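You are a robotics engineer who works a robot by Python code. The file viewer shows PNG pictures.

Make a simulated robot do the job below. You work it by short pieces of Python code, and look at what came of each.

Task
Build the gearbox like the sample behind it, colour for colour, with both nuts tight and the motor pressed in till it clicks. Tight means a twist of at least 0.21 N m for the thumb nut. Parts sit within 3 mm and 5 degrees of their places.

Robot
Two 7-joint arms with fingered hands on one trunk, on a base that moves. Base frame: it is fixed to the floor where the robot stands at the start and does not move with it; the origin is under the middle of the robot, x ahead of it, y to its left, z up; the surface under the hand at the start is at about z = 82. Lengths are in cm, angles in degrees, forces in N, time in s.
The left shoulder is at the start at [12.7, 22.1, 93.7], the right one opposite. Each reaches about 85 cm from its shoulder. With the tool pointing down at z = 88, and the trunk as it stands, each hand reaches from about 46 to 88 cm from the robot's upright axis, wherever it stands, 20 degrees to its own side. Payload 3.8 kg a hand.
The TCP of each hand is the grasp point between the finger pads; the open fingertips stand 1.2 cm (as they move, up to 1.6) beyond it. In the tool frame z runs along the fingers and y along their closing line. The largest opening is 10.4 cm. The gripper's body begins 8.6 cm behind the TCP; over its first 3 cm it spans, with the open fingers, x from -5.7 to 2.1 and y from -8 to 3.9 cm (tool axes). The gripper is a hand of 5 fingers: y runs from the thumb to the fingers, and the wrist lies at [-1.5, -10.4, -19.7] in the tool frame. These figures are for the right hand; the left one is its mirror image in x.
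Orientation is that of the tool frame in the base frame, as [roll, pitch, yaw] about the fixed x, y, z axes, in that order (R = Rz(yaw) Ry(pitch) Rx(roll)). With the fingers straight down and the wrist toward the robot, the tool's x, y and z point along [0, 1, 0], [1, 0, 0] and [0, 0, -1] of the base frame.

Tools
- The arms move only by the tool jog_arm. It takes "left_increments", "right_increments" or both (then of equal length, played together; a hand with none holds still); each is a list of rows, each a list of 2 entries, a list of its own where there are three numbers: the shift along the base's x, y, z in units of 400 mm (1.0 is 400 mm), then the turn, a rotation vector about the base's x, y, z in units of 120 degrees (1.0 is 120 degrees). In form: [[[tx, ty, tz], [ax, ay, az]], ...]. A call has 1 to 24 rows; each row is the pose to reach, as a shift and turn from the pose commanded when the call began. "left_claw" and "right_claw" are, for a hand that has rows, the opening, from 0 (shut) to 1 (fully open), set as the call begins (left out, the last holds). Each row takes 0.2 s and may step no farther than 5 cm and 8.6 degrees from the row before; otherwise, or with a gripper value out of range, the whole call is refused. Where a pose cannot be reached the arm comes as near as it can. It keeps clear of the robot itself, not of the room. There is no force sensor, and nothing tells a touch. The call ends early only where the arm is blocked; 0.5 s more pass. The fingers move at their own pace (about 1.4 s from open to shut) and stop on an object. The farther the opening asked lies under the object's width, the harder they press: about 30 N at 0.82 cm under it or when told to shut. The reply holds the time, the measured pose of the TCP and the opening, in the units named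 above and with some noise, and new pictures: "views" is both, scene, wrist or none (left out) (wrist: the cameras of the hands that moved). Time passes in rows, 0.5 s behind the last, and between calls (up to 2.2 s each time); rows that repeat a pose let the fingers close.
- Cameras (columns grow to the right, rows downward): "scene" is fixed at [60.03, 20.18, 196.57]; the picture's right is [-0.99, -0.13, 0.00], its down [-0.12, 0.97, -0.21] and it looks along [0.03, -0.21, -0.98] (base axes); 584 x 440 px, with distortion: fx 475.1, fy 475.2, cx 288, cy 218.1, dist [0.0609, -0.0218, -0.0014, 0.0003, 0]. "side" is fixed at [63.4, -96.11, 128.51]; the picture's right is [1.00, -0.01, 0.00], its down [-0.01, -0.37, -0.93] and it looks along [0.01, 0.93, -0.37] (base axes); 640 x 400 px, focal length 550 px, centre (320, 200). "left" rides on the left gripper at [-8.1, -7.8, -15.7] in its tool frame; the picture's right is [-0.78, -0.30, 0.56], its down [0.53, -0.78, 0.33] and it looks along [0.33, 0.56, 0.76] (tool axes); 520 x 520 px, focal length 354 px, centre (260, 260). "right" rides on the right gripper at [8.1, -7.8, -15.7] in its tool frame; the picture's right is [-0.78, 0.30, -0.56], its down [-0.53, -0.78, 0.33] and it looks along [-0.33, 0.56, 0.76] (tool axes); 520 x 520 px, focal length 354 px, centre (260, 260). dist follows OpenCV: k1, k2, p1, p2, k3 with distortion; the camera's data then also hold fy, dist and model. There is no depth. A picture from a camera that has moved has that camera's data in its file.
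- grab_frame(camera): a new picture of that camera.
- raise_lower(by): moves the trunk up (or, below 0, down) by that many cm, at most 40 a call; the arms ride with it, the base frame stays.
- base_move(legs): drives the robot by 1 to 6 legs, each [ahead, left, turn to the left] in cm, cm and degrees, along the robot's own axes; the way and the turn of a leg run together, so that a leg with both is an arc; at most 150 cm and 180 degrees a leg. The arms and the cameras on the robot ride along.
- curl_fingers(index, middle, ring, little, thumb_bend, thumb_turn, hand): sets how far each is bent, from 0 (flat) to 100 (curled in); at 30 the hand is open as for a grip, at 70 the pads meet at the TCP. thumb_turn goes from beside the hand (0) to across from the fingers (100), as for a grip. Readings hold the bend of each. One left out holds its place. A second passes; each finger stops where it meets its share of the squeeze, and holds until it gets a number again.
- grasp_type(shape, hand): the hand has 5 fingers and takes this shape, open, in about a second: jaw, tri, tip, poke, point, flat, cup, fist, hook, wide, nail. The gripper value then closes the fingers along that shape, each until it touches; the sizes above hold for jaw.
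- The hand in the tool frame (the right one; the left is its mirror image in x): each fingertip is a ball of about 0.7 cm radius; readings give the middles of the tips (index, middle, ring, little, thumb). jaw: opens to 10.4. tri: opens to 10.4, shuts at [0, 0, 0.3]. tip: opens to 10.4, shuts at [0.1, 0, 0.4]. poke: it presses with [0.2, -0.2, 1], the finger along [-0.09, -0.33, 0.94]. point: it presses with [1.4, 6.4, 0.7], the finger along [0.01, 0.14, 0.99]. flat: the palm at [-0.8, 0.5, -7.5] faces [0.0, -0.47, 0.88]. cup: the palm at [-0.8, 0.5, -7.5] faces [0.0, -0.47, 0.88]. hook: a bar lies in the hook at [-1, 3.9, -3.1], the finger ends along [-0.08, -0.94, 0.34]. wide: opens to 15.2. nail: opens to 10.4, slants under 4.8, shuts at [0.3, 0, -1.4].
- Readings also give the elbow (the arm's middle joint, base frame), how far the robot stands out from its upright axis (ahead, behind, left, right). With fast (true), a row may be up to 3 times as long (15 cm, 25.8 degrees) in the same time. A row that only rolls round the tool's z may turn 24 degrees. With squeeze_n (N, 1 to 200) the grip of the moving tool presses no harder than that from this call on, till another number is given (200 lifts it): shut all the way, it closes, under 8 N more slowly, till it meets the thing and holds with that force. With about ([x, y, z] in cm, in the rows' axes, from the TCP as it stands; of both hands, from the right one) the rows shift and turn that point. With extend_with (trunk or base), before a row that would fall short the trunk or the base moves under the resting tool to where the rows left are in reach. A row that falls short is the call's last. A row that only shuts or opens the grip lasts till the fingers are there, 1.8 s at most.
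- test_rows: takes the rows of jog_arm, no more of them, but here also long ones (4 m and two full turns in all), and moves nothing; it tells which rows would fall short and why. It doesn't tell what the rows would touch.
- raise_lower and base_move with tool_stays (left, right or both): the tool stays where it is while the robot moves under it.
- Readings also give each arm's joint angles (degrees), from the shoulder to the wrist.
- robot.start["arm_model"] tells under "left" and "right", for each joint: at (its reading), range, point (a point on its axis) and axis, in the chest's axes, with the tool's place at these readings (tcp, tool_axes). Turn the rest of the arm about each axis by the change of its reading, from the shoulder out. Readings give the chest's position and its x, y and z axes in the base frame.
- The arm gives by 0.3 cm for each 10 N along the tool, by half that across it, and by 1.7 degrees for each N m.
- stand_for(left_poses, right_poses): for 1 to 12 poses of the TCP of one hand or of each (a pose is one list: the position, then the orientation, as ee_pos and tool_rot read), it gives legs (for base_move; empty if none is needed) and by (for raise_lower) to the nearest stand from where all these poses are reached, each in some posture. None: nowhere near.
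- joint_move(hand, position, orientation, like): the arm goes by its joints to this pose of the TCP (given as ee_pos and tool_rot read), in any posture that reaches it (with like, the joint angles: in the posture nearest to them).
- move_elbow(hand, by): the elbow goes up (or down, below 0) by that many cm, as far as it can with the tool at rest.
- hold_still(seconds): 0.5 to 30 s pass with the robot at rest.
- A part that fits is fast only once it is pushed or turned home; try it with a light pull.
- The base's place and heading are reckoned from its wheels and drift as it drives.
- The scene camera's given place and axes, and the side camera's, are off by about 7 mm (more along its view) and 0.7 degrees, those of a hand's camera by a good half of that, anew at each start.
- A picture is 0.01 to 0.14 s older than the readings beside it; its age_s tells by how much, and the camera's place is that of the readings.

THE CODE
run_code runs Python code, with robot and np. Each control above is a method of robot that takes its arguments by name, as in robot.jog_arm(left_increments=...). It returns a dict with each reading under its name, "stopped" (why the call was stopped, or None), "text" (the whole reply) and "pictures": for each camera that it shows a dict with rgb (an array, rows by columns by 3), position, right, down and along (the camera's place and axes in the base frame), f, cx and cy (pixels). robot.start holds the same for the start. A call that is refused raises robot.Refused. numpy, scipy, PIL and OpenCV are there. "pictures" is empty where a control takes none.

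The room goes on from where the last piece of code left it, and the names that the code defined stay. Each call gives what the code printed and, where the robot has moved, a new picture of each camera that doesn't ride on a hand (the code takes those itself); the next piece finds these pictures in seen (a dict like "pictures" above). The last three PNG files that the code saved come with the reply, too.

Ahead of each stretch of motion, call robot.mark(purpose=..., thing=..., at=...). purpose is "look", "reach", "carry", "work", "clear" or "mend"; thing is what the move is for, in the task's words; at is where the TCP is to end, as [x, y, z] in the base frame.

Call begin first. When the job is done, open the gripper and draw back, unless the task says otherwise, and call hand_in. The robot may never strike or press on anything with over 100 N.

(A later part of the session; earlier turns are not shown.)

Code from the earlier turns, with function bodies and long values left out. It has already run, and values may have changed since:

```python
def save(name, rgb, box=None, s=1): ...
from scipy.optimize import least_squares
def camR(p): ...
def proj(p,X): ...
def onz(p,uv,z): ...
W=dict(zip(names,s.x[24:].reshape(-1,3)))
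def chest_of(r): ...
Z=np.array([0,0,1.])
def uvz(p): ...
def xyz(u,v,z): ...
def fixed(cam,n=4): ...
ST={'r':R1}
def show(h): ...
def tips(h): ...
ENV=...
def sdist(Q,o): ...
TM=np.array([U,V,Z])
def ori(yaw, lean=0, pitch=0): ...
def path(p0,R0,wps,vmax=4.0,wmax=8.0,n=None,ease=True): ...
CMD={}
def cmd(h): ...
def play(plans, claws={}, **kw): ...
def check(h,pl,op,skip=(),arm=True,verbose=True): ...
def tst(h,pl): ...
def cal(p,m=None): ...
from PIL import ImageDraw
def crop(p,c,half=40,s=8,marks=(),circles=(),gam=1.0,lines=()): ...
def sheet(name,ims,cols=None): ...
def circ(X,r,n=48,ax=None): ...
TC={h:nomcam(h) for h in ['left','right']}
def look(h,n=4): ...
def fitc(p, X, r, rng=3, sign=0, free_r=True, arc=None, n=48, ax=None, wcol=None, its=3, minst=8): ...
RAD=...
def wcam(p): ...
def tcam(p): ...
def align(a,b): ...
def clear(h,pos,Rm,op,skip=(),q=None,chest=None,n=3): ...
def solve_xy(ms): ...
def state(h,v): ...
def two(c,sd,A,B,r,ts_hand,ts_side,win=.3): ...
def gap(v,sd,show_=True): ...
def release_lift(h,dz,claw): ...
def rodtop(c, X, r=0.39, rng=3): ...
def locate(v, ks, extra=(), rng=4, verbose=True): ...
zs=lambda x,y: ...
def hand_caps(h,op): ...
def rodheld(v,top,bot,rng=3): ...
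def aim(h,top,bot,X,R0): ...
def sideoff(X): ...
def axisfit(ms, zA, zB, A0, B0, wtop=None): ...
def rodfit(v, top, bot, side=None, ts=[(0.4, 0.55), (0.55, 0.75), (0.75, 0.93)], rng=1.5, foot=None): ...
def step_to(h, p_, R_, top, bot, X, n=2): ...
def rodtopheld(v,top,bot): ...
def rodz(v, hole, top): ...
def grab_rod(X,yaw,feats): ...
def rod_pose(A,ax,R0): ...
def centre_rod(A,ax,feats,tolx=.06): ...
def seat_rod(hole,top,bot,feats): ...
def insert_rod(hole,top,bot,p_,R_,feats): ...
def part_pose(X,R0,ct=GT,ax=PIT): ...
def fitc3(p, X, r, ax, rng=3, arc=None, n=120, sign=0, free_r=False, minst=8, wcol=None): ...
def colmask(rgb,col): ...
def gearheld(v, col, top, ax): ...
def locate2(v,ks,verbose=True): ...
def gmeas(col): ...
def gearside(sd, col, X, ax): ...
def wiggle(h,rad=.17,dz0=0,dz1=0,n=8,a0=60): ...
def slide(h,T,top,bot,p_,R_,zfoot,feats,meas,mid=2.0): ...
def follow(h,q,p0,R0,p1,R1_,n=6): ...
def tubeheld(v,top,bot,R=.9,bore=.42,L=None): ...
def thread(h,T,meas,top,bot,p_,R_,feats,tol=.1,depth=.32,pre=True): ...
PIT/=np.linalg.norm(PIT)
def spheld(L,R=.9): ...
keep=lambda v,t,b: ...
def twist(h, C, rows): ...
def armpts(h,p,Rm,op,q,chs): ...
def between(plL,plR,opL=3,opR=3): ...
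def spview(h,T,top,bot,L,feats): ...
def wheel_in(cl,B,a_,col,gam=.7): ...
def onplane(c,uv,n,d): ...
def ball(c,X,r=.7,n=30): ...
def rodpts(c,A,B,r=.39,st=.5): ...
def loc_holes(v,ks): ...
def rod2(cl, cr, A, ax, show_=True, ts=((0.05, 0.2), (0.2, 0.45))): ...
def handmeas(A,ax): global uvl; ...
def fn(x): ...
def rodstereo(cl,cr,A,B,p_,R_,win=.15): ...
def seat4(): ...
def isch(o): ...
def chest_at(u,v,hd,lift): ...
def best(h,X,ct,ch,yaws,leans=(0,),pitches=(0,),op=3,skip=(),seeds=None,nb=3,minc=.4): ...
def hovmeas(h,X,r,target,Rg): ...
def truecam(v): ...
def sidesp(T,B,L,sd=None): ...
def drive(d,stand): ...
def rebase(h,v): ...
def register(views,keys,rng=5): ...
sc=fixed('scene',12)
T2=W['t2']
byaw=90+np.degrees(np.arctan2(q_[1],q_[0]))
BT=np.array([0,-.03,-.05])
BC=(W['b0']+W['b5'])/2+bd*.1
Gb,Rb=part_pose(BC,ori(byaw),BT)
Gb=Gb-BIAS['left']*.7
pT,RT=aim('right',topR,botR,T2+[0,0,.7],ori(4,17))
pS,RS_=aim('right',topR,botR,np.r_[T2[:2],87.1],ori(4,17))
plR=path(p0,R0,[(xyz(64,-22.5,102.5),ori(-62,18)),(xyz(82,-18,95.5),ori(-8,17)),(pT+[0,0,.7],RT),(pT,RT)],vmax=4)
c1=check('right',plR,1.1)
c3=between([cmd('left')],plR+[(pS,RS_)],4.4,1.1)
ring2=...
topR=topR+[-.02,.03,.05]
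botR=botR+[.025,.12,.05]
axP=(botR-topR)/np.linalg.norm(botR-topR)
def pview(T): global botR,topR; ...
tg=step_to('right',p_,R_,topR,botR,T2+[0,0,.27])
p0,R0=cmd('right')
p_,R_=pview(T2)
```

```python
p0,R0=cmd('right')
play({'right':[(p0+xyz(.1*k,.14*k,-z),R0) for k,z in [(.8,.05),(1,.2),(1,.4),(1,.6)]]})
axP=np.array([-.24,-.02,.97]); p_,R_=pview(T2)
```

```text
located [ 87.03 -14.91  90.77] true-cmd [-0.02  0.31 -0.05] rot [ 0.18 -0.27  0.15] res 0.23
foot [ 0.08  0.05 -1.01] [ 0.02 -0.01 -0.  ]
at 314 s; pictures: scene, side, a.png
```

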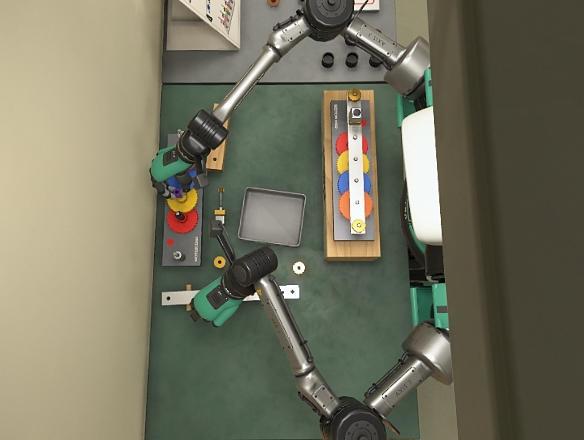

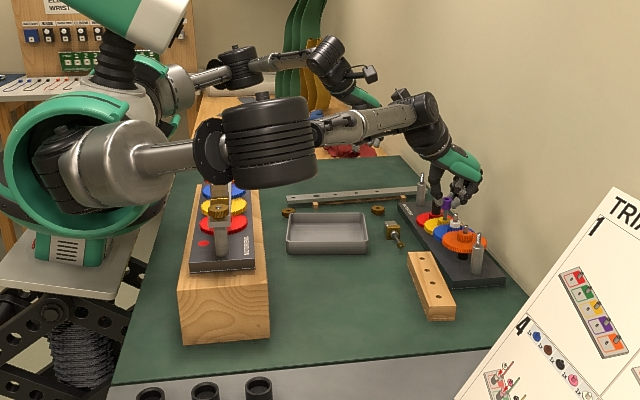

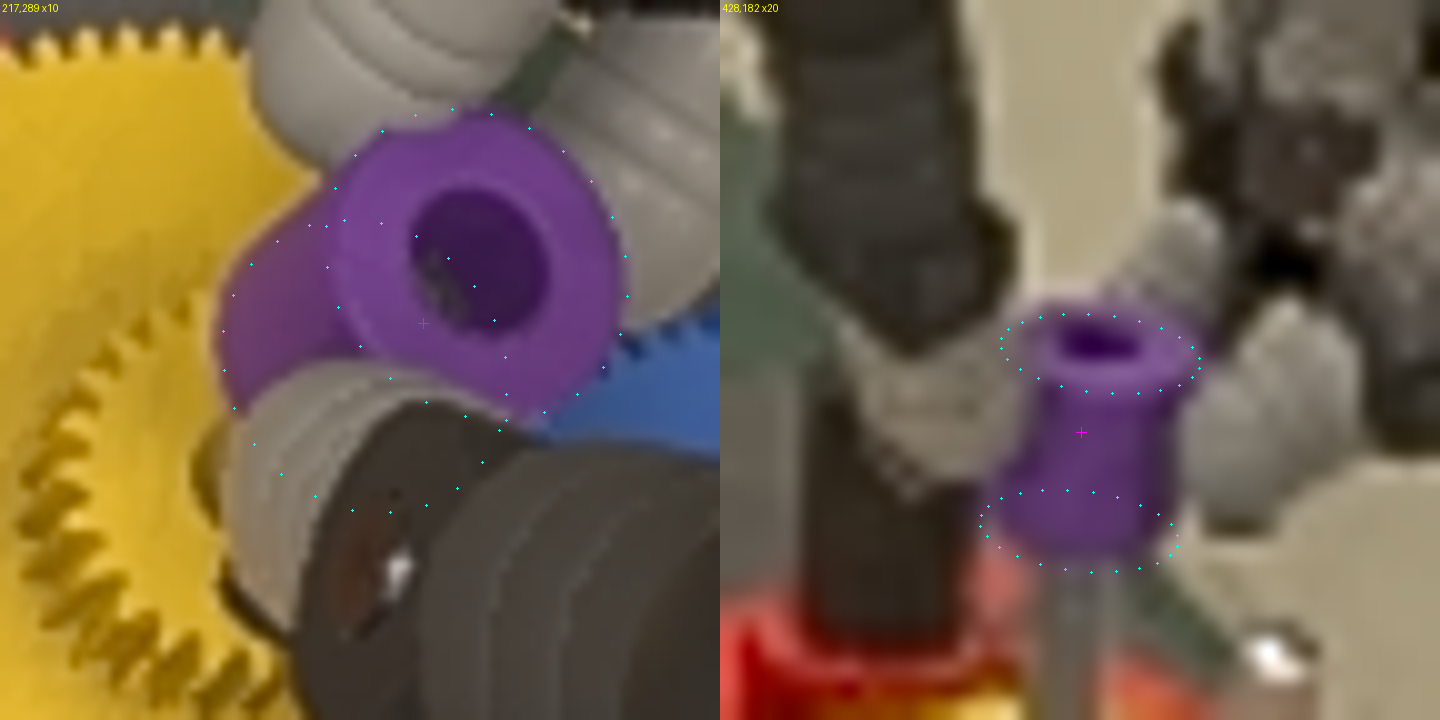

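```python
p0,R0=cmd('right'); dz=(p_+R_@botR)[2]-87.05
play({'right':[(p0+xyz(-.03,0,-dz*k),R0) for k in [.15,.4,.7,.9,1]]})
v=look('right',6); c,p_,R_=locate2(v,['t1','dot','t4']); print('foot',(p_+R_@botR)[2])
if (p_-cmd('right')[0])[2]<.15:
    robot.mark(purpose='clear',thing='purple spacer',at=(cmd('right')[0]+[0,0,5]).tolist())
    play({'right':[cmd('right')]},{'right':.27}); tips('right')
v=look('right',6); c,p_,R_=locate2(v,['t1','dot','t4']); B=T2*[1,1,0]+[0,0,86.77]; sd=fixed('side',8)
sheet('a.png',[crop(c,proj(c,B+[0,0,1])[0],44,8,[proj(c,T2)[0]],ring2(c,B+[0,0,1.8],B),.8),crop(sd,proj(sd,B)[0],22,16,[proj(sd,T2)[0]],ring2(sd,B+[0,0,1.8],B),.8)])
ENV['u2']=(86.9,-14.85,.9,80,88.58)
```

```text
skip t4 nan [0. 0. 0.]
located [ 86.94 -14.98  88.92] true-cmd [-0.08  0.24  0.04] rot [ 0.19 -0.29 -0.04] res 0.04
foot 87.13401652223217
[[0.9, 2.13, 0.34], [-0.73, 2.13, 0.47], [-2.49, -0.59, -5.76], [-3.78, -0.81, -6.27], [0.04, -2.16, 0.24]] [59.0, 59.0, 97.0, 97.0, 58.0, 100.0]
skip t4 nan [0. 0. 0.]
located [ 86.89 -14.96  88.88] true-cmd [-0.13  0.26 -0.01] rot [ 0.23 -0.28 -0.06] res 0.04
at 317 s; pictures: scene, side, a.png
```

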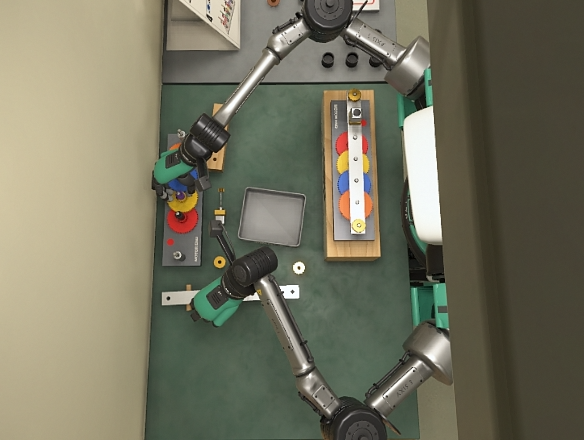

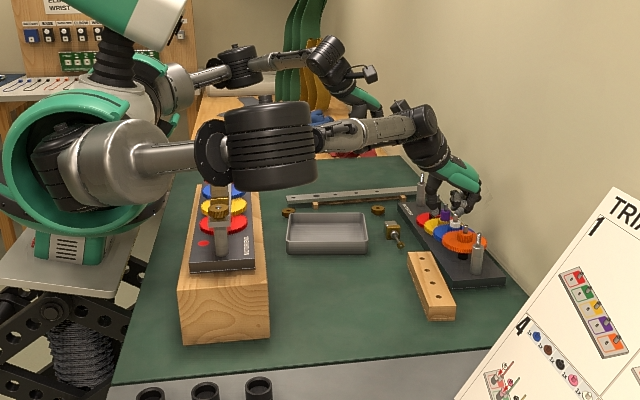

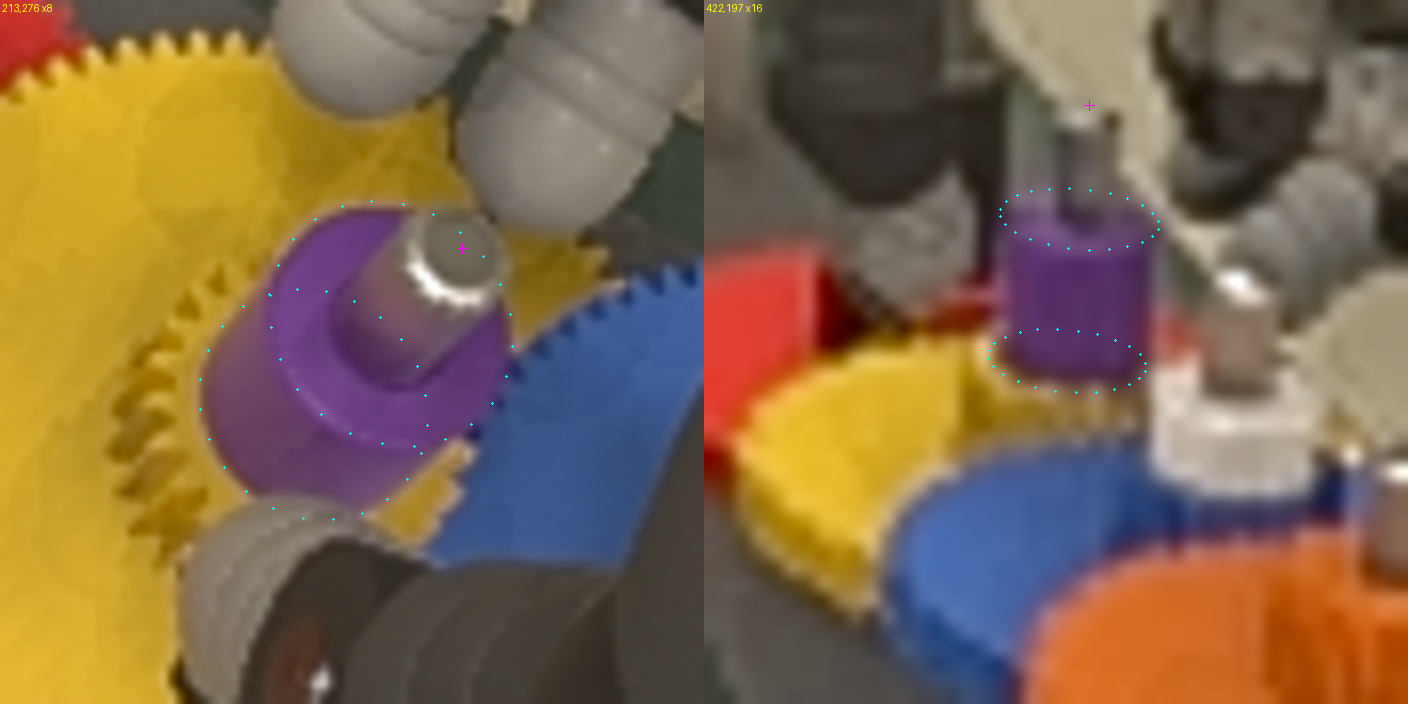

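```python
chs=chest_of(ST['r'])
CMD['right']=(cmd('right')[0]+xyz(-.1,.2,0),cmd('right')[1])
def camat(h,p,Rm):
    t=cal(TC[h]); c=dict(t); c['position']=p+Rm@t['position']
    for k in ['right','down','along']: c[k]=Rm@t[k]
    return c
BP=(W['studA']+W['studB'])/2; sdv=(W['studB']-W['studA'])*[1,1,0]; sdv/=np.linalg.norm(sdv); q_=uvz(sdv); pyaw=np.degrees(np.arctan2(q_[0],-q_[1])); print('place yaw',pyaw)
Lp,LR=part_pose(np.r_[BP[:2],92.0]+sdv*.1,ori(pyaw),BT)
for X,yaw,lean in [(xyz(74,-39,93),10,35),(xyz(76,-39,92),15,30),(xyz(76,-40,92),5,42),(xyz(78,-40,92),20,25)]:
    Rm=ori(yaw,lean); c=camat('right',X,Rm); q,e=follow('right',np.array(ST['r']['right_joint angles']),*cmd('right'),X,Rm)
    print(uvz(X),yaw,lean,'cam',np.round(uvz(c['position'])),np.round(proj(c,[W['studA']+[0,0,1],W['t2']+[0,0,2],W['studB']+[0,0,1],W['o0'],W['o3']])).tolist(),np.round(q),round(e,2),clear('right',X,Rm,3,(),q,chs,1))
    between([(Lp,LR)],[(X,Rm)],3,3)
```

```text
place yaw -0.1625799729242878
[ 74. -39.  93.] 10 35 cam [ 66. -43. 111.] [[-9.0, 65.0], [96.0, 101.0], [233.0, 149.0], [152.0, 245.0], [259.0, 309.0]] [ 120.   86. -102.  103.  -59.   52. -171.] 0.0 [(2.32, 'board', 'wrist')]
between arms (16.5, 'cam', 'index', 0)
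[ 76. -39.  92.] 15 30 cam [ 68. -42. 110.] [[-14.0, 20.0], [95.0, 74.0], [236.0, 145.0], [137.0, 236.0], [243.0, 319.0]] [  65.   76.  -40.   97.  -72.   63. -172.] 0.02 [(0.15, 'board', 'wrist')]
between arms (16.3, 'cam', 'index', 0)
[ 76. -40.  92.] 5 42 cam [ 68. -45. 109.] [[-41.0, 120.0], [58.0, 138.0], [196.0, 164.0], [130.0, 274.0], [244.0, 326.0]] [ 104.   85.  -89.   98.  -53.   48. -172.] 0.01 [(0.4, 'board', 'wrist')]
between arms (18.7, 'cam', 'index', 0)
[ 78. -40.  92.] 20 25 cam [ 70. -42. 110.] [[-17.0, -22.0], [89.0, 51.0], [226.0, 145.0], [115.0, 225.0], [212.0, 326.0]] [  56.   61.  -19.   94.  -90.   79. -172.] 1.74 [(-1.95, 'board', 'wrist')]
between arms (15.7, 'cam', 'cam', 0)
at 317 s; pictures: none, as the robot has not moved
```

```python
for k in ['b0','bm','b1','b2','b3','b5']: pass
p0,R0=cmd('right'); XO,RO=xyz(69.5,-31,93.5),ori(0,44)
plR=path(p0,R0,[(p0+[0,0,2]+xyz(0,-.3,0),R0),(p0+xyz(-1,-.8,4.8),R0),(xyz(78,-23,95.5),ori(2,28)),(XO,RO)],vmax=3.2)
p0,R0=cmd('left'); plL=[(p0,R0)]*3+path(p0,R0,[(Gb+[0,0,7],ori(byaw-15)),(Gb+[0,0,2.2],Rb)],vmax=3)
c1=check('right',plR,2.8); c2=check('left',plL,4.4); c3=between(plL,plR,4.4,2.8); print(len(plL),len(plR))
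if min(c1,c2)>.7 and c3>4 and 'every row' in tst('right',plR)['text'] and 'every row' in tst('left',plL+[(Gb,Rb)])['text']:
    robot.mark(purpose='reach',thing='bridge',at=Gb.tolist())
    play({'left':plL,'right':plR},{'left':.45}); show('left'); show('right')
    vl=look('left',8); cl=wcam(vl); t=cal(TC['left']); Rl_=camR(cl).T@camR(t); pl_=cl['position']-Rl_@t['position']; print(uvz(pl_-cmd('left')[0]))
    ims=[]; FB={}
    for k in ['b2','b3','b1']:
        f=fitc(cl,W[k]+xyz(.02,.1,0),RAD[k],rng=3,minst=3); FB[k]=f['X']; print(k,uvz(f['X']-W[k]),round(f['r'],3),round(f['rms'],2),f['n'])
    sheet('a.png',[crop(cl,(260,260),260,2,[proj(cl,X)[0] for X in FB.values()])])
```

```text
rows 10 ik err 0.0 q end [ 125.   95. -108.  126.  -75.   40. -140.] worst [(1.06, 't2', 'thumb', 0), (2.62, 'wall', 'middle', 1), (3.52, 't3', 'middle', 2)]
rows 11 ik err 0.0 q end [ 116.   27. -105.   90.   82. -115.  150.] worst [(1.18, 'bridge', 'thumb', 10), (2.61, 'bridge', 'thumb', 9), (4.85, 'bridge', 'middle', 8)]
between arms (5.9, 'cam', 'cam', 0)
11 10
every row is in reach
every row is in reach
left t 319.5 uvz [75.56  7.99 86.05] rot [178.3, 0.2, -170.2] open 4.5 elbow uvz [ 55.05  22.34 115.03] q [127.2, 22.6, -119.0, 89.9, 93.1, -105.4, 151.0]
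right t 319.5 uvz [ 69.39 -31.04  93.54] rot [-179.9, -44.2, 97.6] open 2.87 elbow uvz [ 29.16 -60.   104.74] q [124.6, 95.4, -107.1, 126.0, -74.7, 40.0, -140.4]
[0.16 0.01 0.02]
b2 [-0.    0.08  0.  ] 0.448 0.12 44
b3 [0.01 0.07 0.  ] 0.44 0.08 48
b1 [0.02 0.1  0.  ] 0.43 nan 0
at 320 s; pictures: scene, side, a.png
```

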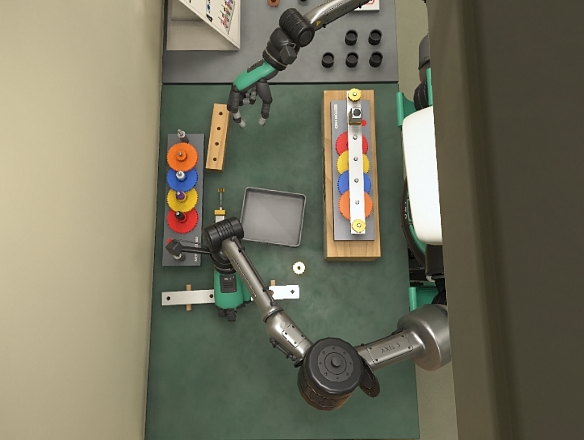

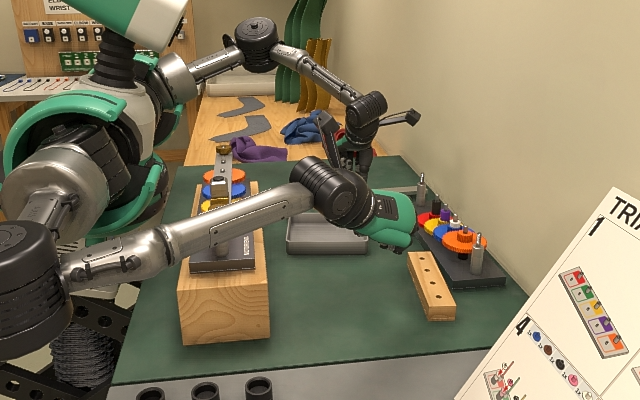

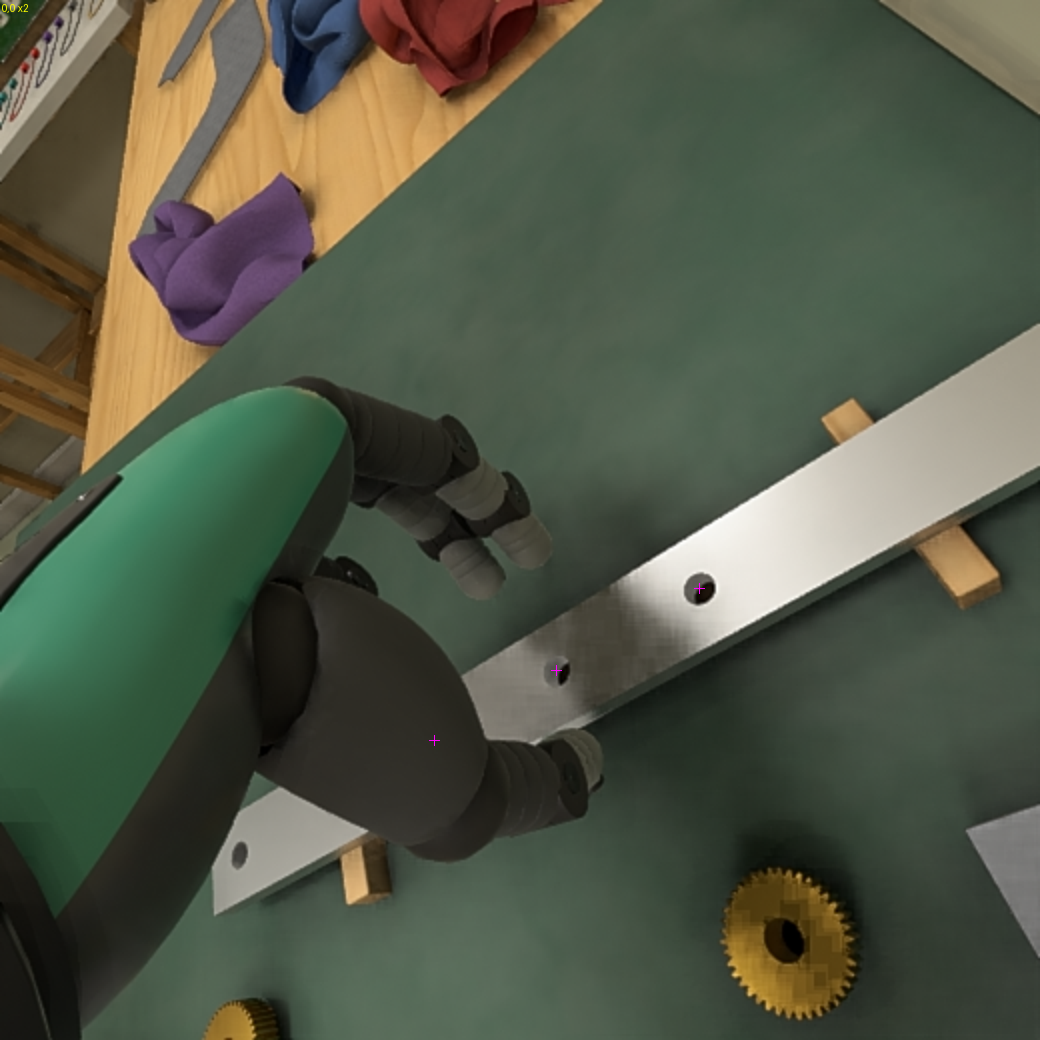

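```python
p0,R0=cmd('left'); tg=p0+(BC+xyz(0,.08,0)-Rl_@BT)-pl_+[0,0,.03]
play({'left':path(p0,R0,[(tg,R0)],n=3)})
play({'left':[cmd('left')]},{'left':0},squeeze_n=20); tips('left'); show('left')
BL={'b0':0,'bm':5.2,'b1':9.42,'b2':14.22,'b3':19.02,'b5':29.02}
def bridge_obs(c,O,d,keys,rng=3,up=None,minst=3):
    out=[]
    for k in keys:
        X=O+d*BL[k]; P=proj(c,X)[0]
        if not(6<P[0]<c['rgb'].shape[1]-6 and 6<P[1]<c['rgb'].shape[0]-6): continue
        try: f=fitc(c,X,RAD[k],rng=rng,minst=minst,free_r=False,ax=up)
        except Exception: continue
        ok=f['rms']<.3 and f['n']>30
        out.append((c,k,f['uv'],f,ok))
    return out
vl=look('left',8); t=tcam(vl)
dT=np.array([-1.,0,0]); OT=BT-dT*14.6
ob=bridge_obs(t,OT,dT,['b0','b2','b3'],rng=4)
for c,k,uv,f,ok in ob: print(k,f['X'],round(f['rms'],2),f['n'])
sheet('a.png',[crop(t,(260,260),260,2,[o[2] for o in ob],[o[3]['pts'] for o in ob])])
```

```text
[[-0.94, 2.01, 0.36], [0.96, 2.04, 0.28], [2.52, -0.71, -5.77], [3.64, -0.78, -6.4], [0.01, -1.99, 0.29]] [60.0, 60.0, 97.0, 98.0, 60.0, 100.0]
left t 321.8 uvz [75.11  7.97 83.8 ] rot [178.4, 0.1, -170.2] open 2.73 elbow uvz [ 55.51  21.91 113.69] q [124.6, 22.4, -119.6, 89.9, 91.7, -103.7, 152.4]
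b0 [14.6  -0.03 -0.05] nan 0
b2 [ 0.32  0.12 -0.05] 0.23 46
b3 [-4.49  0.1  -0.05] 0.11 48
at 322 s; pictures: scene, side, a.png
```

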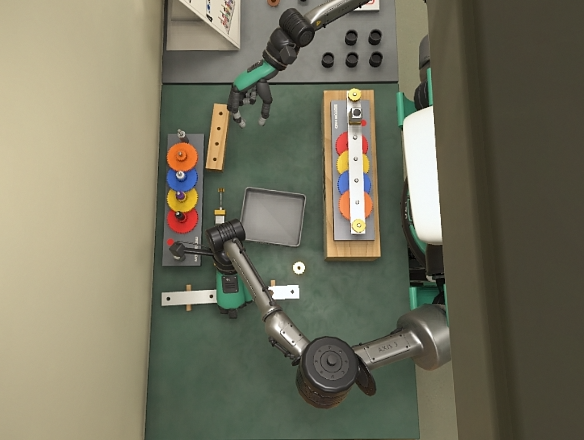

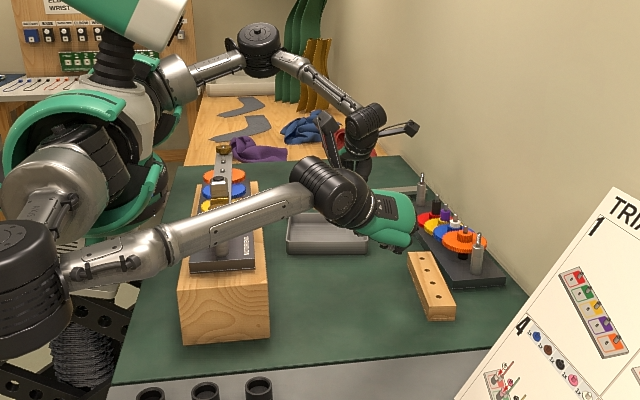

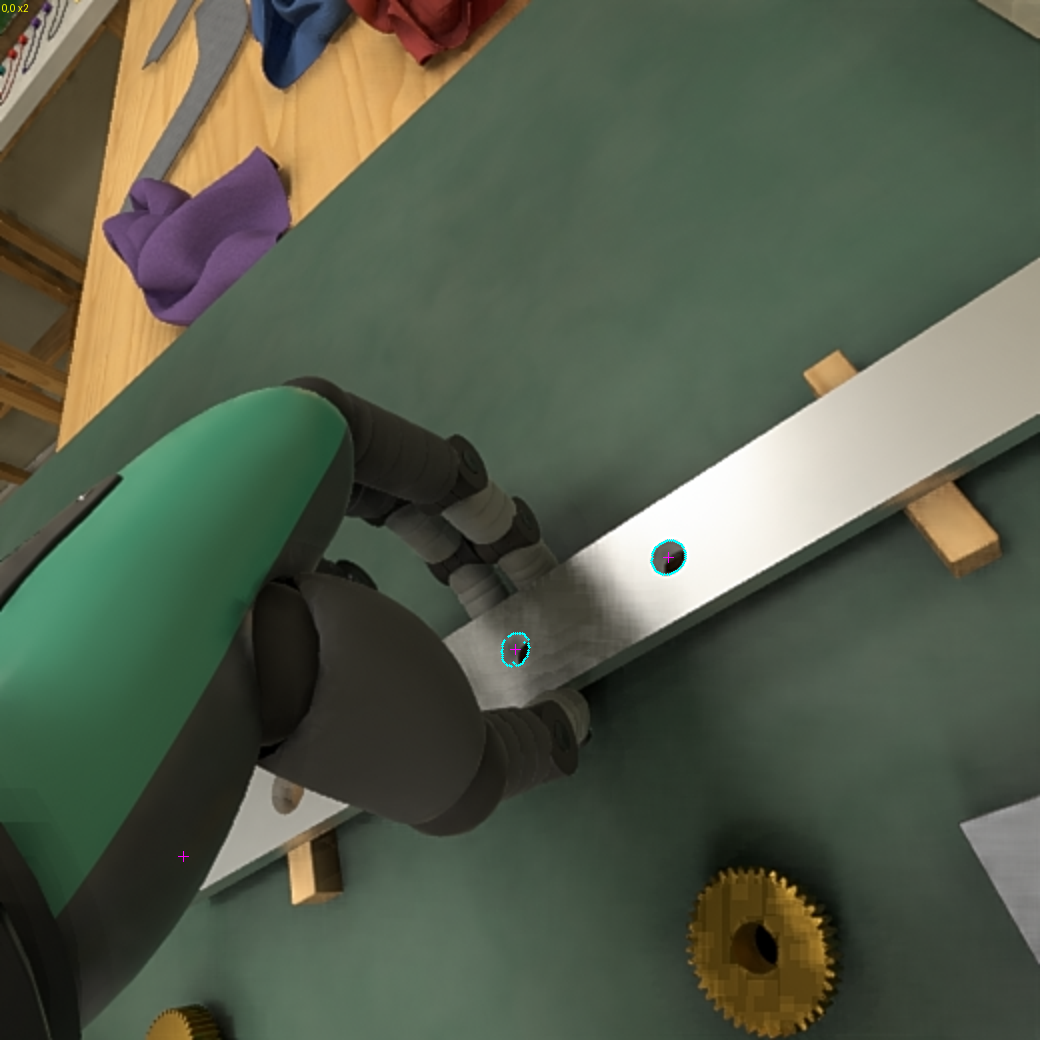

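```python
pre=[o for o in bridge_obs(t,np.array([14.54,.15,-.05]),dT,['bm','b2','b3'],rng=3)]
robot.mark(purpose='carry',thing='bridge',at=(BP*[1,1,0]+[0,0,89.4]).tolist())
p0,R0=cmd('left'); play({'left':[(p0+[0,0,z],R0) for z in [.3,.9,1.5]]}); tips('left')
vl=look('left',8); t=tcam(vl)
ob=bridge_obs(t,np.array([14.54,.15,-.05]),dT,['bm','b2','b3'],rng=4)
for a,b in zip(pre,ob): print(a[1],a[2],b[2],b[3]['X'],round(b[3]['rms'],2))
sheet('a.png',[crop(t,(260,260),260,2,[o[2] for o in pre],[o[3]['pts'] for o in ob])])
```

```text
[[-0.94, 2.01, 0.36], [0.82, 2.0, 0.5], [2.5, -0.67, -6.39], [3.56, -0.61, -6.91], [-0.17, -1.88, 0.29]] [60.0, 61.0, 100.0, 100.0, 60.0, 100.0]
bm [143.44 393.56] [143.38 395.36] [ 9.4   0.02 -0.05] 0.06
b2 [257.12 324.22] [257.45 324.6 ] [ 0.31  0.1  -0.05] 0.32
b3 [333.65 278.18] [333.73 277.48] [-4.5   0.13 -0.05] 0.13
at 323 s; pictures: scene, side, a.png
```

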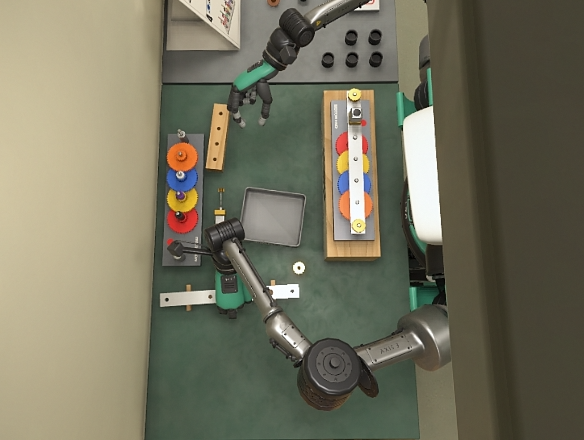

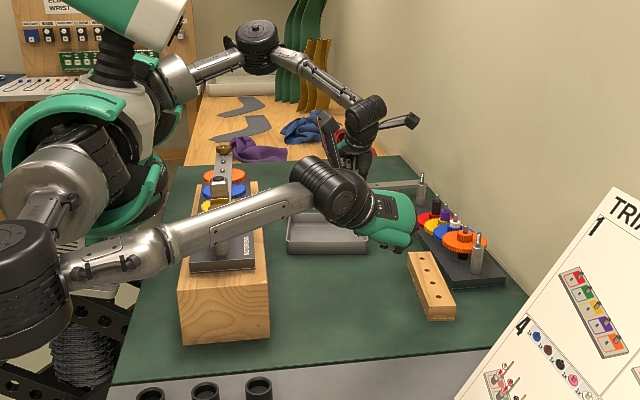

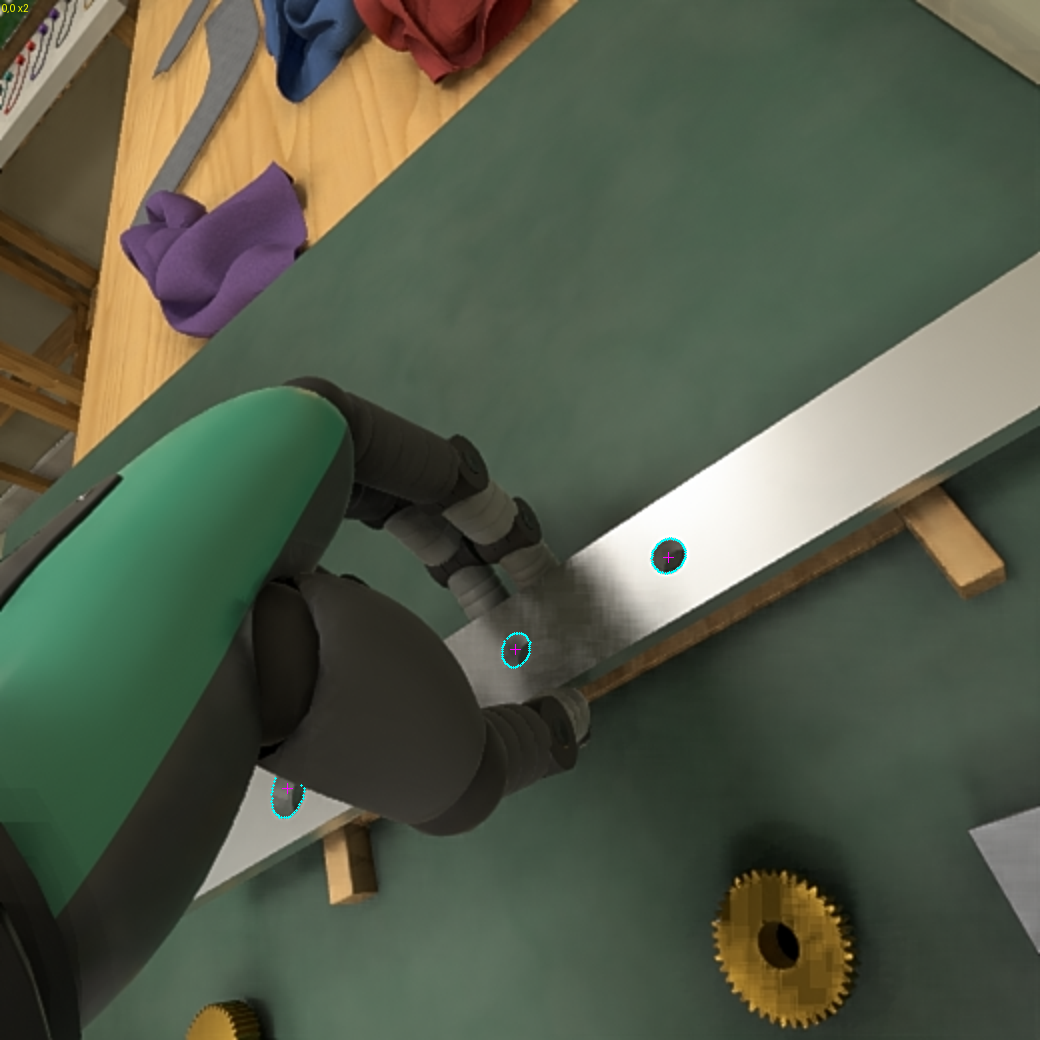

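```python
ENV.pop('bridge',None); ENV['rest']=(63.5,85.5,5.5,11.5,80,83.1)
dT=np.array([-4.5,.13,-.05])-np.array([9.4,.02,-.05]); dT/=np.linalg.norm(dT); OT=np.array([-4.5,.13,-.05])-dT*BL['b3']; upT=-PIT/np.linalg.norm(PIT)
def bridge_pose(OT,dT,upT,O,d):
    a=np.c_[dT,np.cross(upT,dT)/np.linalg.norm(np.cross(upT,dT)),np.cross(dT,np.cross(upT,dT))/np.linalg.norm(np.cross(upT,dT))]
    y=np.cross([0,0,1.],d); y/=np.linalg.norm(y); b=np.c_[d,y,np.cross(d,y)]; Rm=b@a.T; return O-Rm@OT,Rm
SA0=W['studA']; SB0=W['studB']
pT,RT=bridge_pose(OT,dT,upT,np.r_[SA0[:2],92.7],sdv); pT=pT-xyz(.15,.02,-.02)
p0,R0=cmd('left')
plL=path(p0,R0,[(p0+xyz(-.3,0,3),R0),(xyz(76,5,92),ori(72)),(xyz(80.5,-4,94),ori(38)),(xyz(85.5,-13,94),ori(6)),(pT,RT)],vmax=3,wmax=6)
c1=check('left',plL,2.8); c3=between(plL,[cmd('right')],2.8,2.9); tst('left',plL); print(len(plL))
def bpts(p,R):
    sT=np.cross(upT,dT); return np.array([p+R@(OT+dT*a+sT*b-upT*c_) for a in np.linspace(-1.3,30.3,25) for b in (-1.5,1.5) for c_ in (0,.8)])
w=[]
for i,(p,R) in enumerate(plL):
    P=bpts(p,R); w+= [(round(float(sdist(P@TM.T,o).min()),2),k,i) for k,o in ENV.items()]
print(sorted(w)[:6])
qR=np.array(ST['r']['right_joint angles']); Bp,rb,nb=armpts('right',*cmd('right'),2.9,qR,chs); print('to right hand',min((np.linalg.norm(bpts(p,R)[:,None]-Bp[None],axis=2)-rb[None]).min() for p,R in plL))
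```

```text
rows 19 ik err 0.0 q end [ 124.    5. -107.   70.   77.  -66.   69.] worst [(2.11, 't2', 'middle', 18), (2.51, 't2', 'index', 17), (2.88, 't1', 'middle', 15)]
between arms (12.6, 'cam', 'index', 18)
every row is in reach
19
[(0.7, 'studA', 4), (1.18, 'studA', 5), (1.19, 'studA', 6), (1.38, 'studA', 18), (1.55, 'studB', 18), (1.6, 'studA', 17)]
to right hand 11.230952778371291
at 323 s; pictures: scene, side
```

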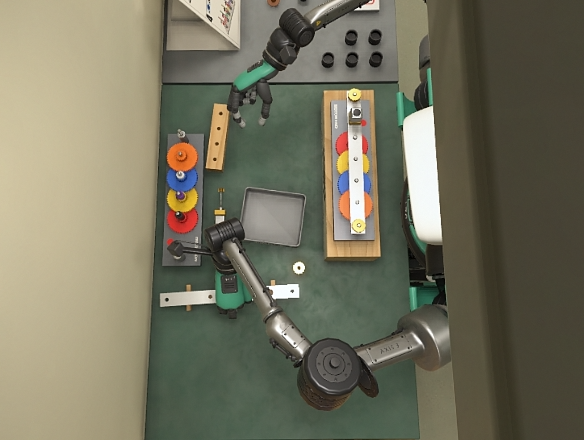

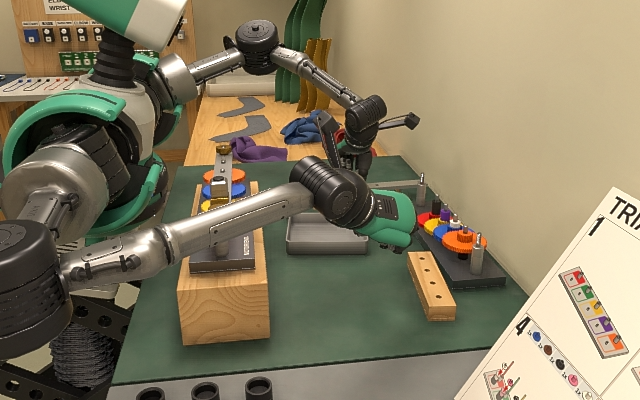

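```python
p0,R0=cmd('left')
plL=path(p0,R0,[(p0+xyz(-.3,0,4),R0),(xyz(75.5,7,93.5),ori(82)),(xyz(80,-3.5,95),ori(42)),(xyz(85.5,-13,94.6),ori(6)),(pT,RT)],vmax=3,wmax=6)
c1=check('left',plL,2.8); w=[]
for i,(p,R) in enumerate(plL):
    P=bpts(p,R); w+= [(round(float(sdist(P@TM.T,o).min()),2),k,i) for k,o in ENV.items()]
print(sorted(w)[:5])
if sorted(w)[0][0]>1.2 and 'every row' in tst('left',plL)['text']:
    play({'left':plL}); show('left'); tips('left')
    vl=look('left',8); vr=look('right',10); cl,pl_,Rl_=locate2(vl,['o0','o1']); cr,pr_,Rr_=locate2(vr,['o0','o1','o2','o3','nut1'])
    O=pl_+Rl_@OT; d=Rl_@dT; print(uvz(O),uvz(O+d*29))
    sheet('a.png',[crop(cl,(260,260),260,1,[proj(cl,O+d*BL[k])[0] for k in BL]),crop(cr,(260,260),260,1,[proj(cr,O+d*BL[k])[0] for k in BL])])
    sheet('b.png',[crop(cr,proj(cr,O+d*14.5)[0]+[0,25],(175,75),4,[proj(cr,O+d*BL[k])[0] for k in BL]+[proj(cr,W[k])[0] for k in ['studA','studB']],[],.8)])
```

```text
rows 18 ik err 0.0 q end [ 124.    5. -107.   70.   77.  -66.   69.] worst [(2.11, 't2', 'middle', 17), (2.56, 'wall', 'middle', 16), (3.02, 'rest', 'middle', 0)]
[(1.38, 'studA', 17), (1.55, 'studB', 17), (1.7, 'wall', 7), (1.71, 'wall', 6), (1.81, 'wall', 8)]
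every row is in reach
left t 326.9 uvz [ 86.71 -15.56  92.71] rot [178.2, 0.0, 96.7] open 2.37 elbow uvz [ 56.81  12.88 114.57] q [124.9, 4.6, -107.7, 68.9, 78.6, -65.5, 69.1]
[[-0.82, 1.89, 0.38], [0.77, 1.94, 0.46], [2.5, -0.37, -6.54], [3.66, -0.58, -7.01], [-0.01, -2.06, 0.32]] [61.0, 61.0, 100.0, 100.0, 60.0, 100.0]
skip o0 0.76 0.33 11
skip o1 0.44 0.6 29
located [ 86.76 -15.34  92.61] true-cmd [ 0.09 -0.14 -0.06] rot [-0.01  0.09 -0.04] res None
skip o1 0.45 0.34 32
skip o3 0.41 0.12 20
located [ 69.7  -30.89  93.47] true-cmd [ 0.2   0.11 -0.03] rot [0.04 0.02 0.24] res 0.09
[86.9  -0.82 92.66] [ 86.8  -29.82  92.66]
at 327 s; pictures: scene, side, a.png, b.png
```

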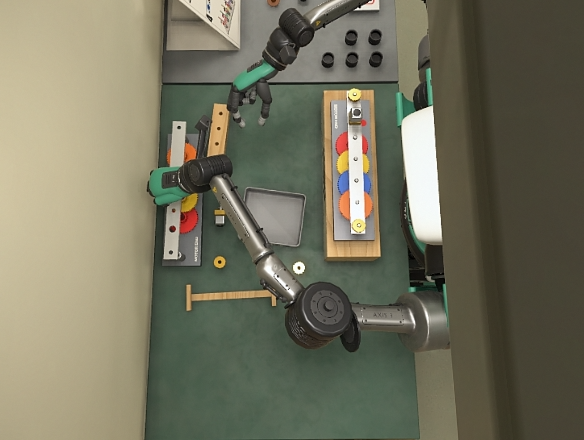

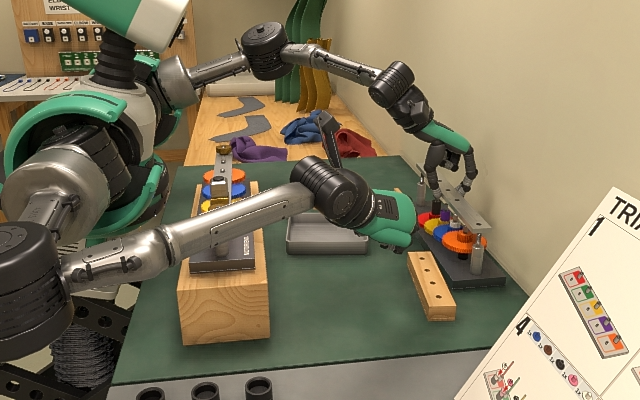

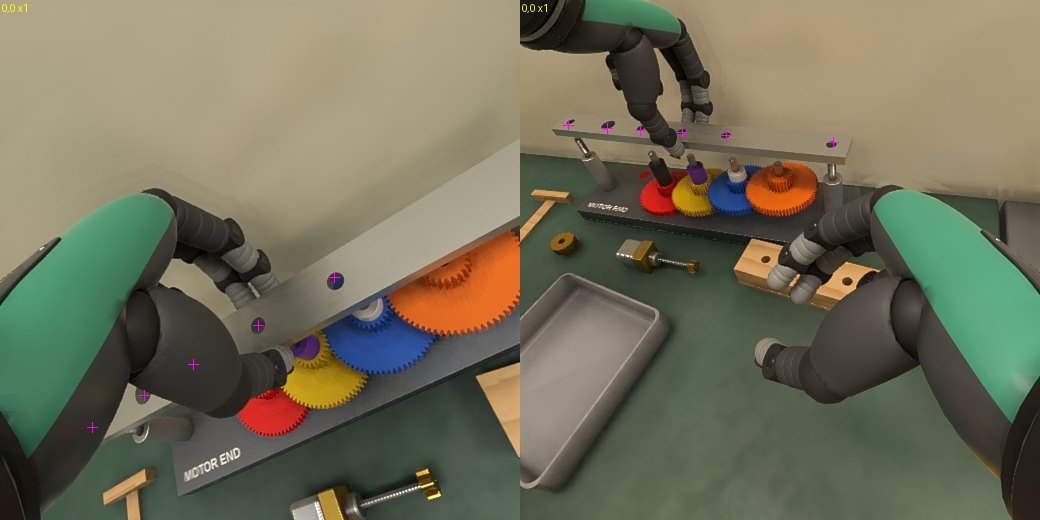

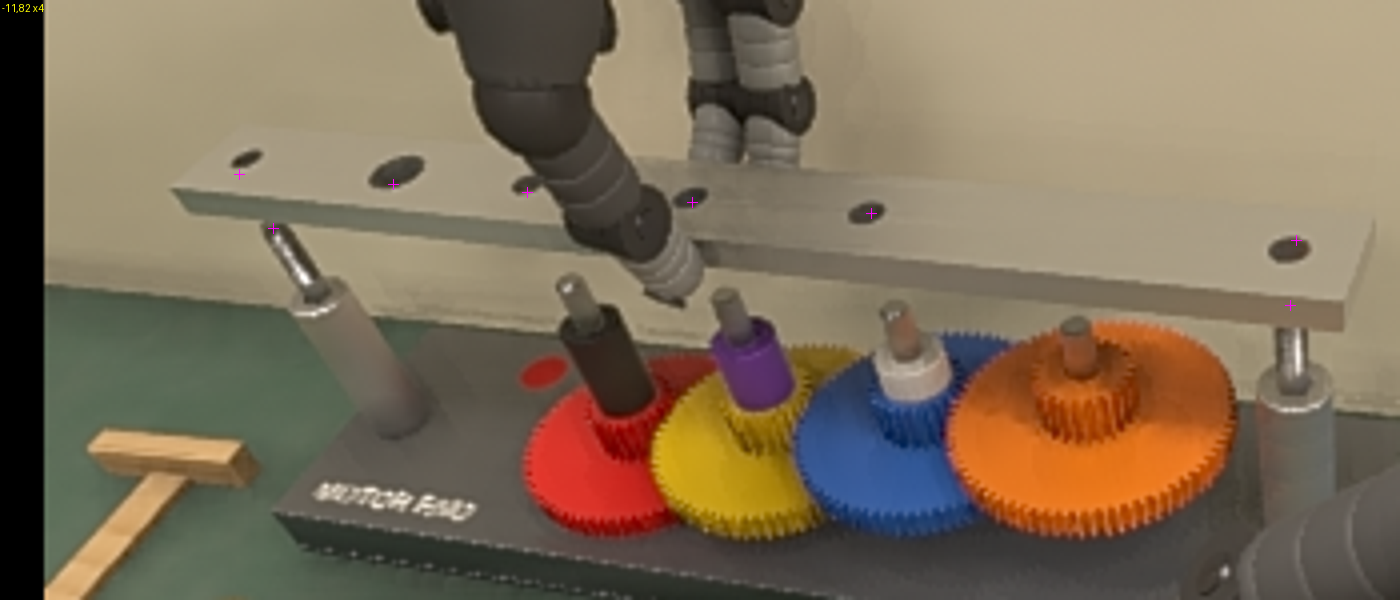

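```python
def dark(c,uv,rng=4,r=3):
    # darkest spot near uv, then the centroid of the dark patch
    g=c['rgb'].mean(2); x0,y0=np.round(uv).astype(int); from scipy.ndimage import gaussian_filter as gf
    G=gf(g,1.0); sub=G[y0-rng:y0+rng+1,x0-rng:x0+rng+1]; j=np.unravel_index(sub.argmin(),sub.shape); return np.array([x0-rng+j[1],y0-rng+j[0]],float)
def holefit(c,X,r,rng=4,sign=1):
    X1=onz(c,dark(c,proj(c,X)[0],rng),X[2]) if rng else X
    f=fitc(c,X1,r,rng=2,sign=sign,minst=3); return f
def bridge_fit(O,d,cams,draw=True,z0=None):
    obs=[]; ims=[]
    for name,c,keys,sig,rng in cams:
        for k in keys:
            try: f=holefit(c,O+d*BL[k],RAD[k],rng if k!='bm' or name!='L' else 0,sign=1 if name!='L' else 0)
            except Exception as e: print('fail',name,k); continue
            good=f['rms']<.35 and f['n']>28 and abs(f['r']-RAD[k])<.09
            if good: obs.append((name,c,k,f['uv'],sig))
            h_=max(6,int(np.ptp(f['pts'],axis=0).max())) if len(f['pts']) else 8
            im=crop(c,f['uv'],h_,max(2,60//h_),[f['uv']],[f['pts']] if good else [],.8); ImageDraw.Draw(im).text((2,14),name+k,fill=(255,255,0)); ims.append(im.resize((120,120)))
    def un(x): a=d+x[3]*np.cross(Z,d)+x[4]*Z; return O+x[:3],a/np.linalg.norm(a)
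    def fn(x):
        O2,d2=un(x); return np.concatenate([(proj(c,O2+d2*BL[k])[0]-uv)/sig for n_,c,k,uv,sig in obs]+[x[:3]/2,x[3:]/.1])
    s=least_squares(fn,np.zeros(5),loss='soft_l1',f_scale=2); O2,d2=un(s.x)
    print(' '.join('%s%s(%.1f,%.1f)'%(n_,k,*(proj(c,O2+d2*BL[k])[0]-uv)) for n_,c,k,uv,sig in obs))
    print('A end',uvz(O2-SA0),'B end',uvz(O2+d2*29.02-SB0))
    if draw: sheet('a.png',ims,8)
    return O2,d2
sc0=sc
ims=[]
for k in ['studA','studB','t1','t4']: ims.append(crop(sc0,proj(sc0,W[k])[0],8,12,[proj(sc0,W[k])[0]],[proj(sc0,circ(W[k],.39,12))],.8))
for k in ['studA','t1','t2','t3','t4','dot','nut1']: ims.append(crop(cr,proj(cr,W[k])[0],8,12,[proj(cr,W[k])[0]],[proj(cr,circ(W[k],RAD.get(k,.39),12))],.8))
sheet('b.png',ims,6)
sc=fixed('scene',12)
O1,d1=bridge_fit(O,d,[('R',cr,['b0','bm','b2','b3','b5'],.25,5),('S',sc,['b0','bm','b3','b5'],.2,3),('L',cl,['b2','b3'],1.5,4)])
```

```text
Rb0(-0.1,0.1) Rbm(-0.0,0.1) Rb2(0.0,0.1) Rb3(0.1,0.0) Rb5(-0.0,-0.0) Sb0(-0.1,-0.1) Sbm(-0.0,-0.1) Sb5(0.2,-0.0) Lb2(-2.2,-1.7) Lb3(-2.7,-1.9)
A end [ 0.46 -0.08  1.86] B end [-0.4 -0.1  1.7]
at 327 s; pictures: b.png, a.png
```

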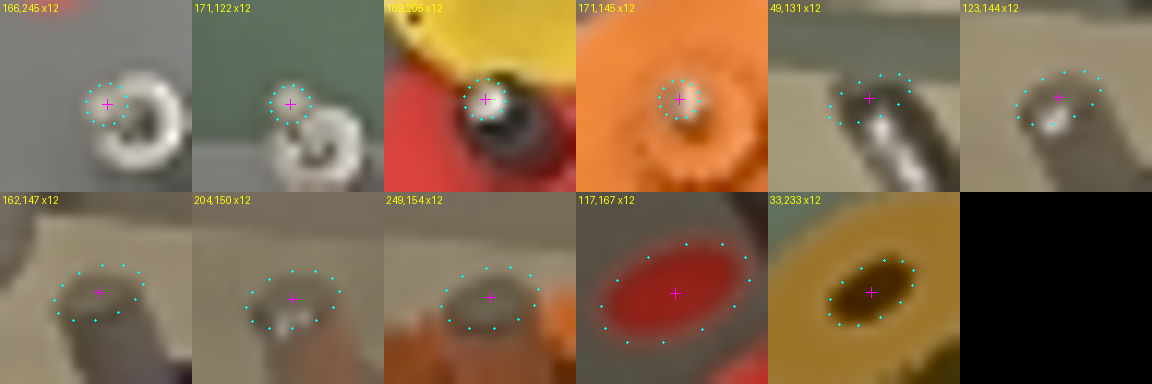

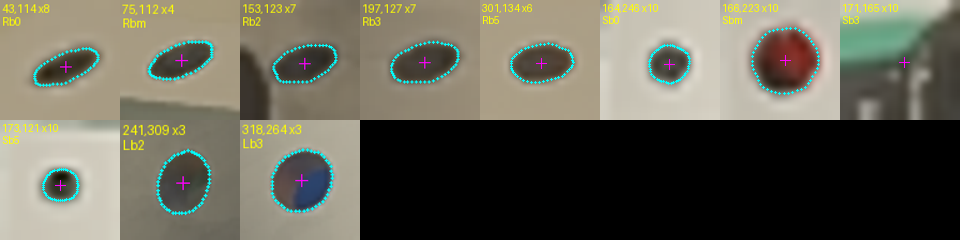

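```python
def bridge_step(O1,d1,zA,zB,k=1.0):
    A=np.r_[SA0[:2],SA0[2]+zA]; B=np.r_[SB0[:2],SB0[2]+zB]; d2=(B-A)/np.linalg.norm(B-A); dR=align(d1,d2); C1=O1+d1*14.51; C2=(A+B)/2
    p0,R0=cmd('left'); return (C2+dR@(p0-C1),dR@R0),C2-d2*14.51,d2
def bridge_look(O,d,rng=3,keysR=['b0','bm','b2','b3','b5']):
    global cr,sc
    cr=dict(cr); cr['rgb']=look('right',10)['rgb']; sc=fixed('scene',12)
    O1,d1=bridge_fit(O,d,[('R',cr,keysR,.25,rng),('S',sc,['b0','bm','b5'],.2,2 if rng else 0)])
    sheet('b.png',[crop(cr,proj(cr,O1+d1*14.5)[0]+[0,20],(175,55),4,[],[],.8)]); return O1,d1
tg,O,d=bridge_step(O1,d1,1.2,1.1); play({'left':path(*cmd('left'),[tg],n=3)})
O1,d1=bridge_look(O,d)
```

```text
Rb0(-0.1,0.1) Rbm(-0.2,0.1) Rb2(-0.2,0.1) Rb3(0.1,0.0) Rb5(-0.1,0.0) Sb0(-0.3,-0.1) Sbm(-0.4,-0.2) Sb5(-0.2,-0.3)
A end [-0.07  0.04  1.19] B end [0.04 0.01 1.09]
at 328 s; pictures: scene, side, a.png, b.png
```

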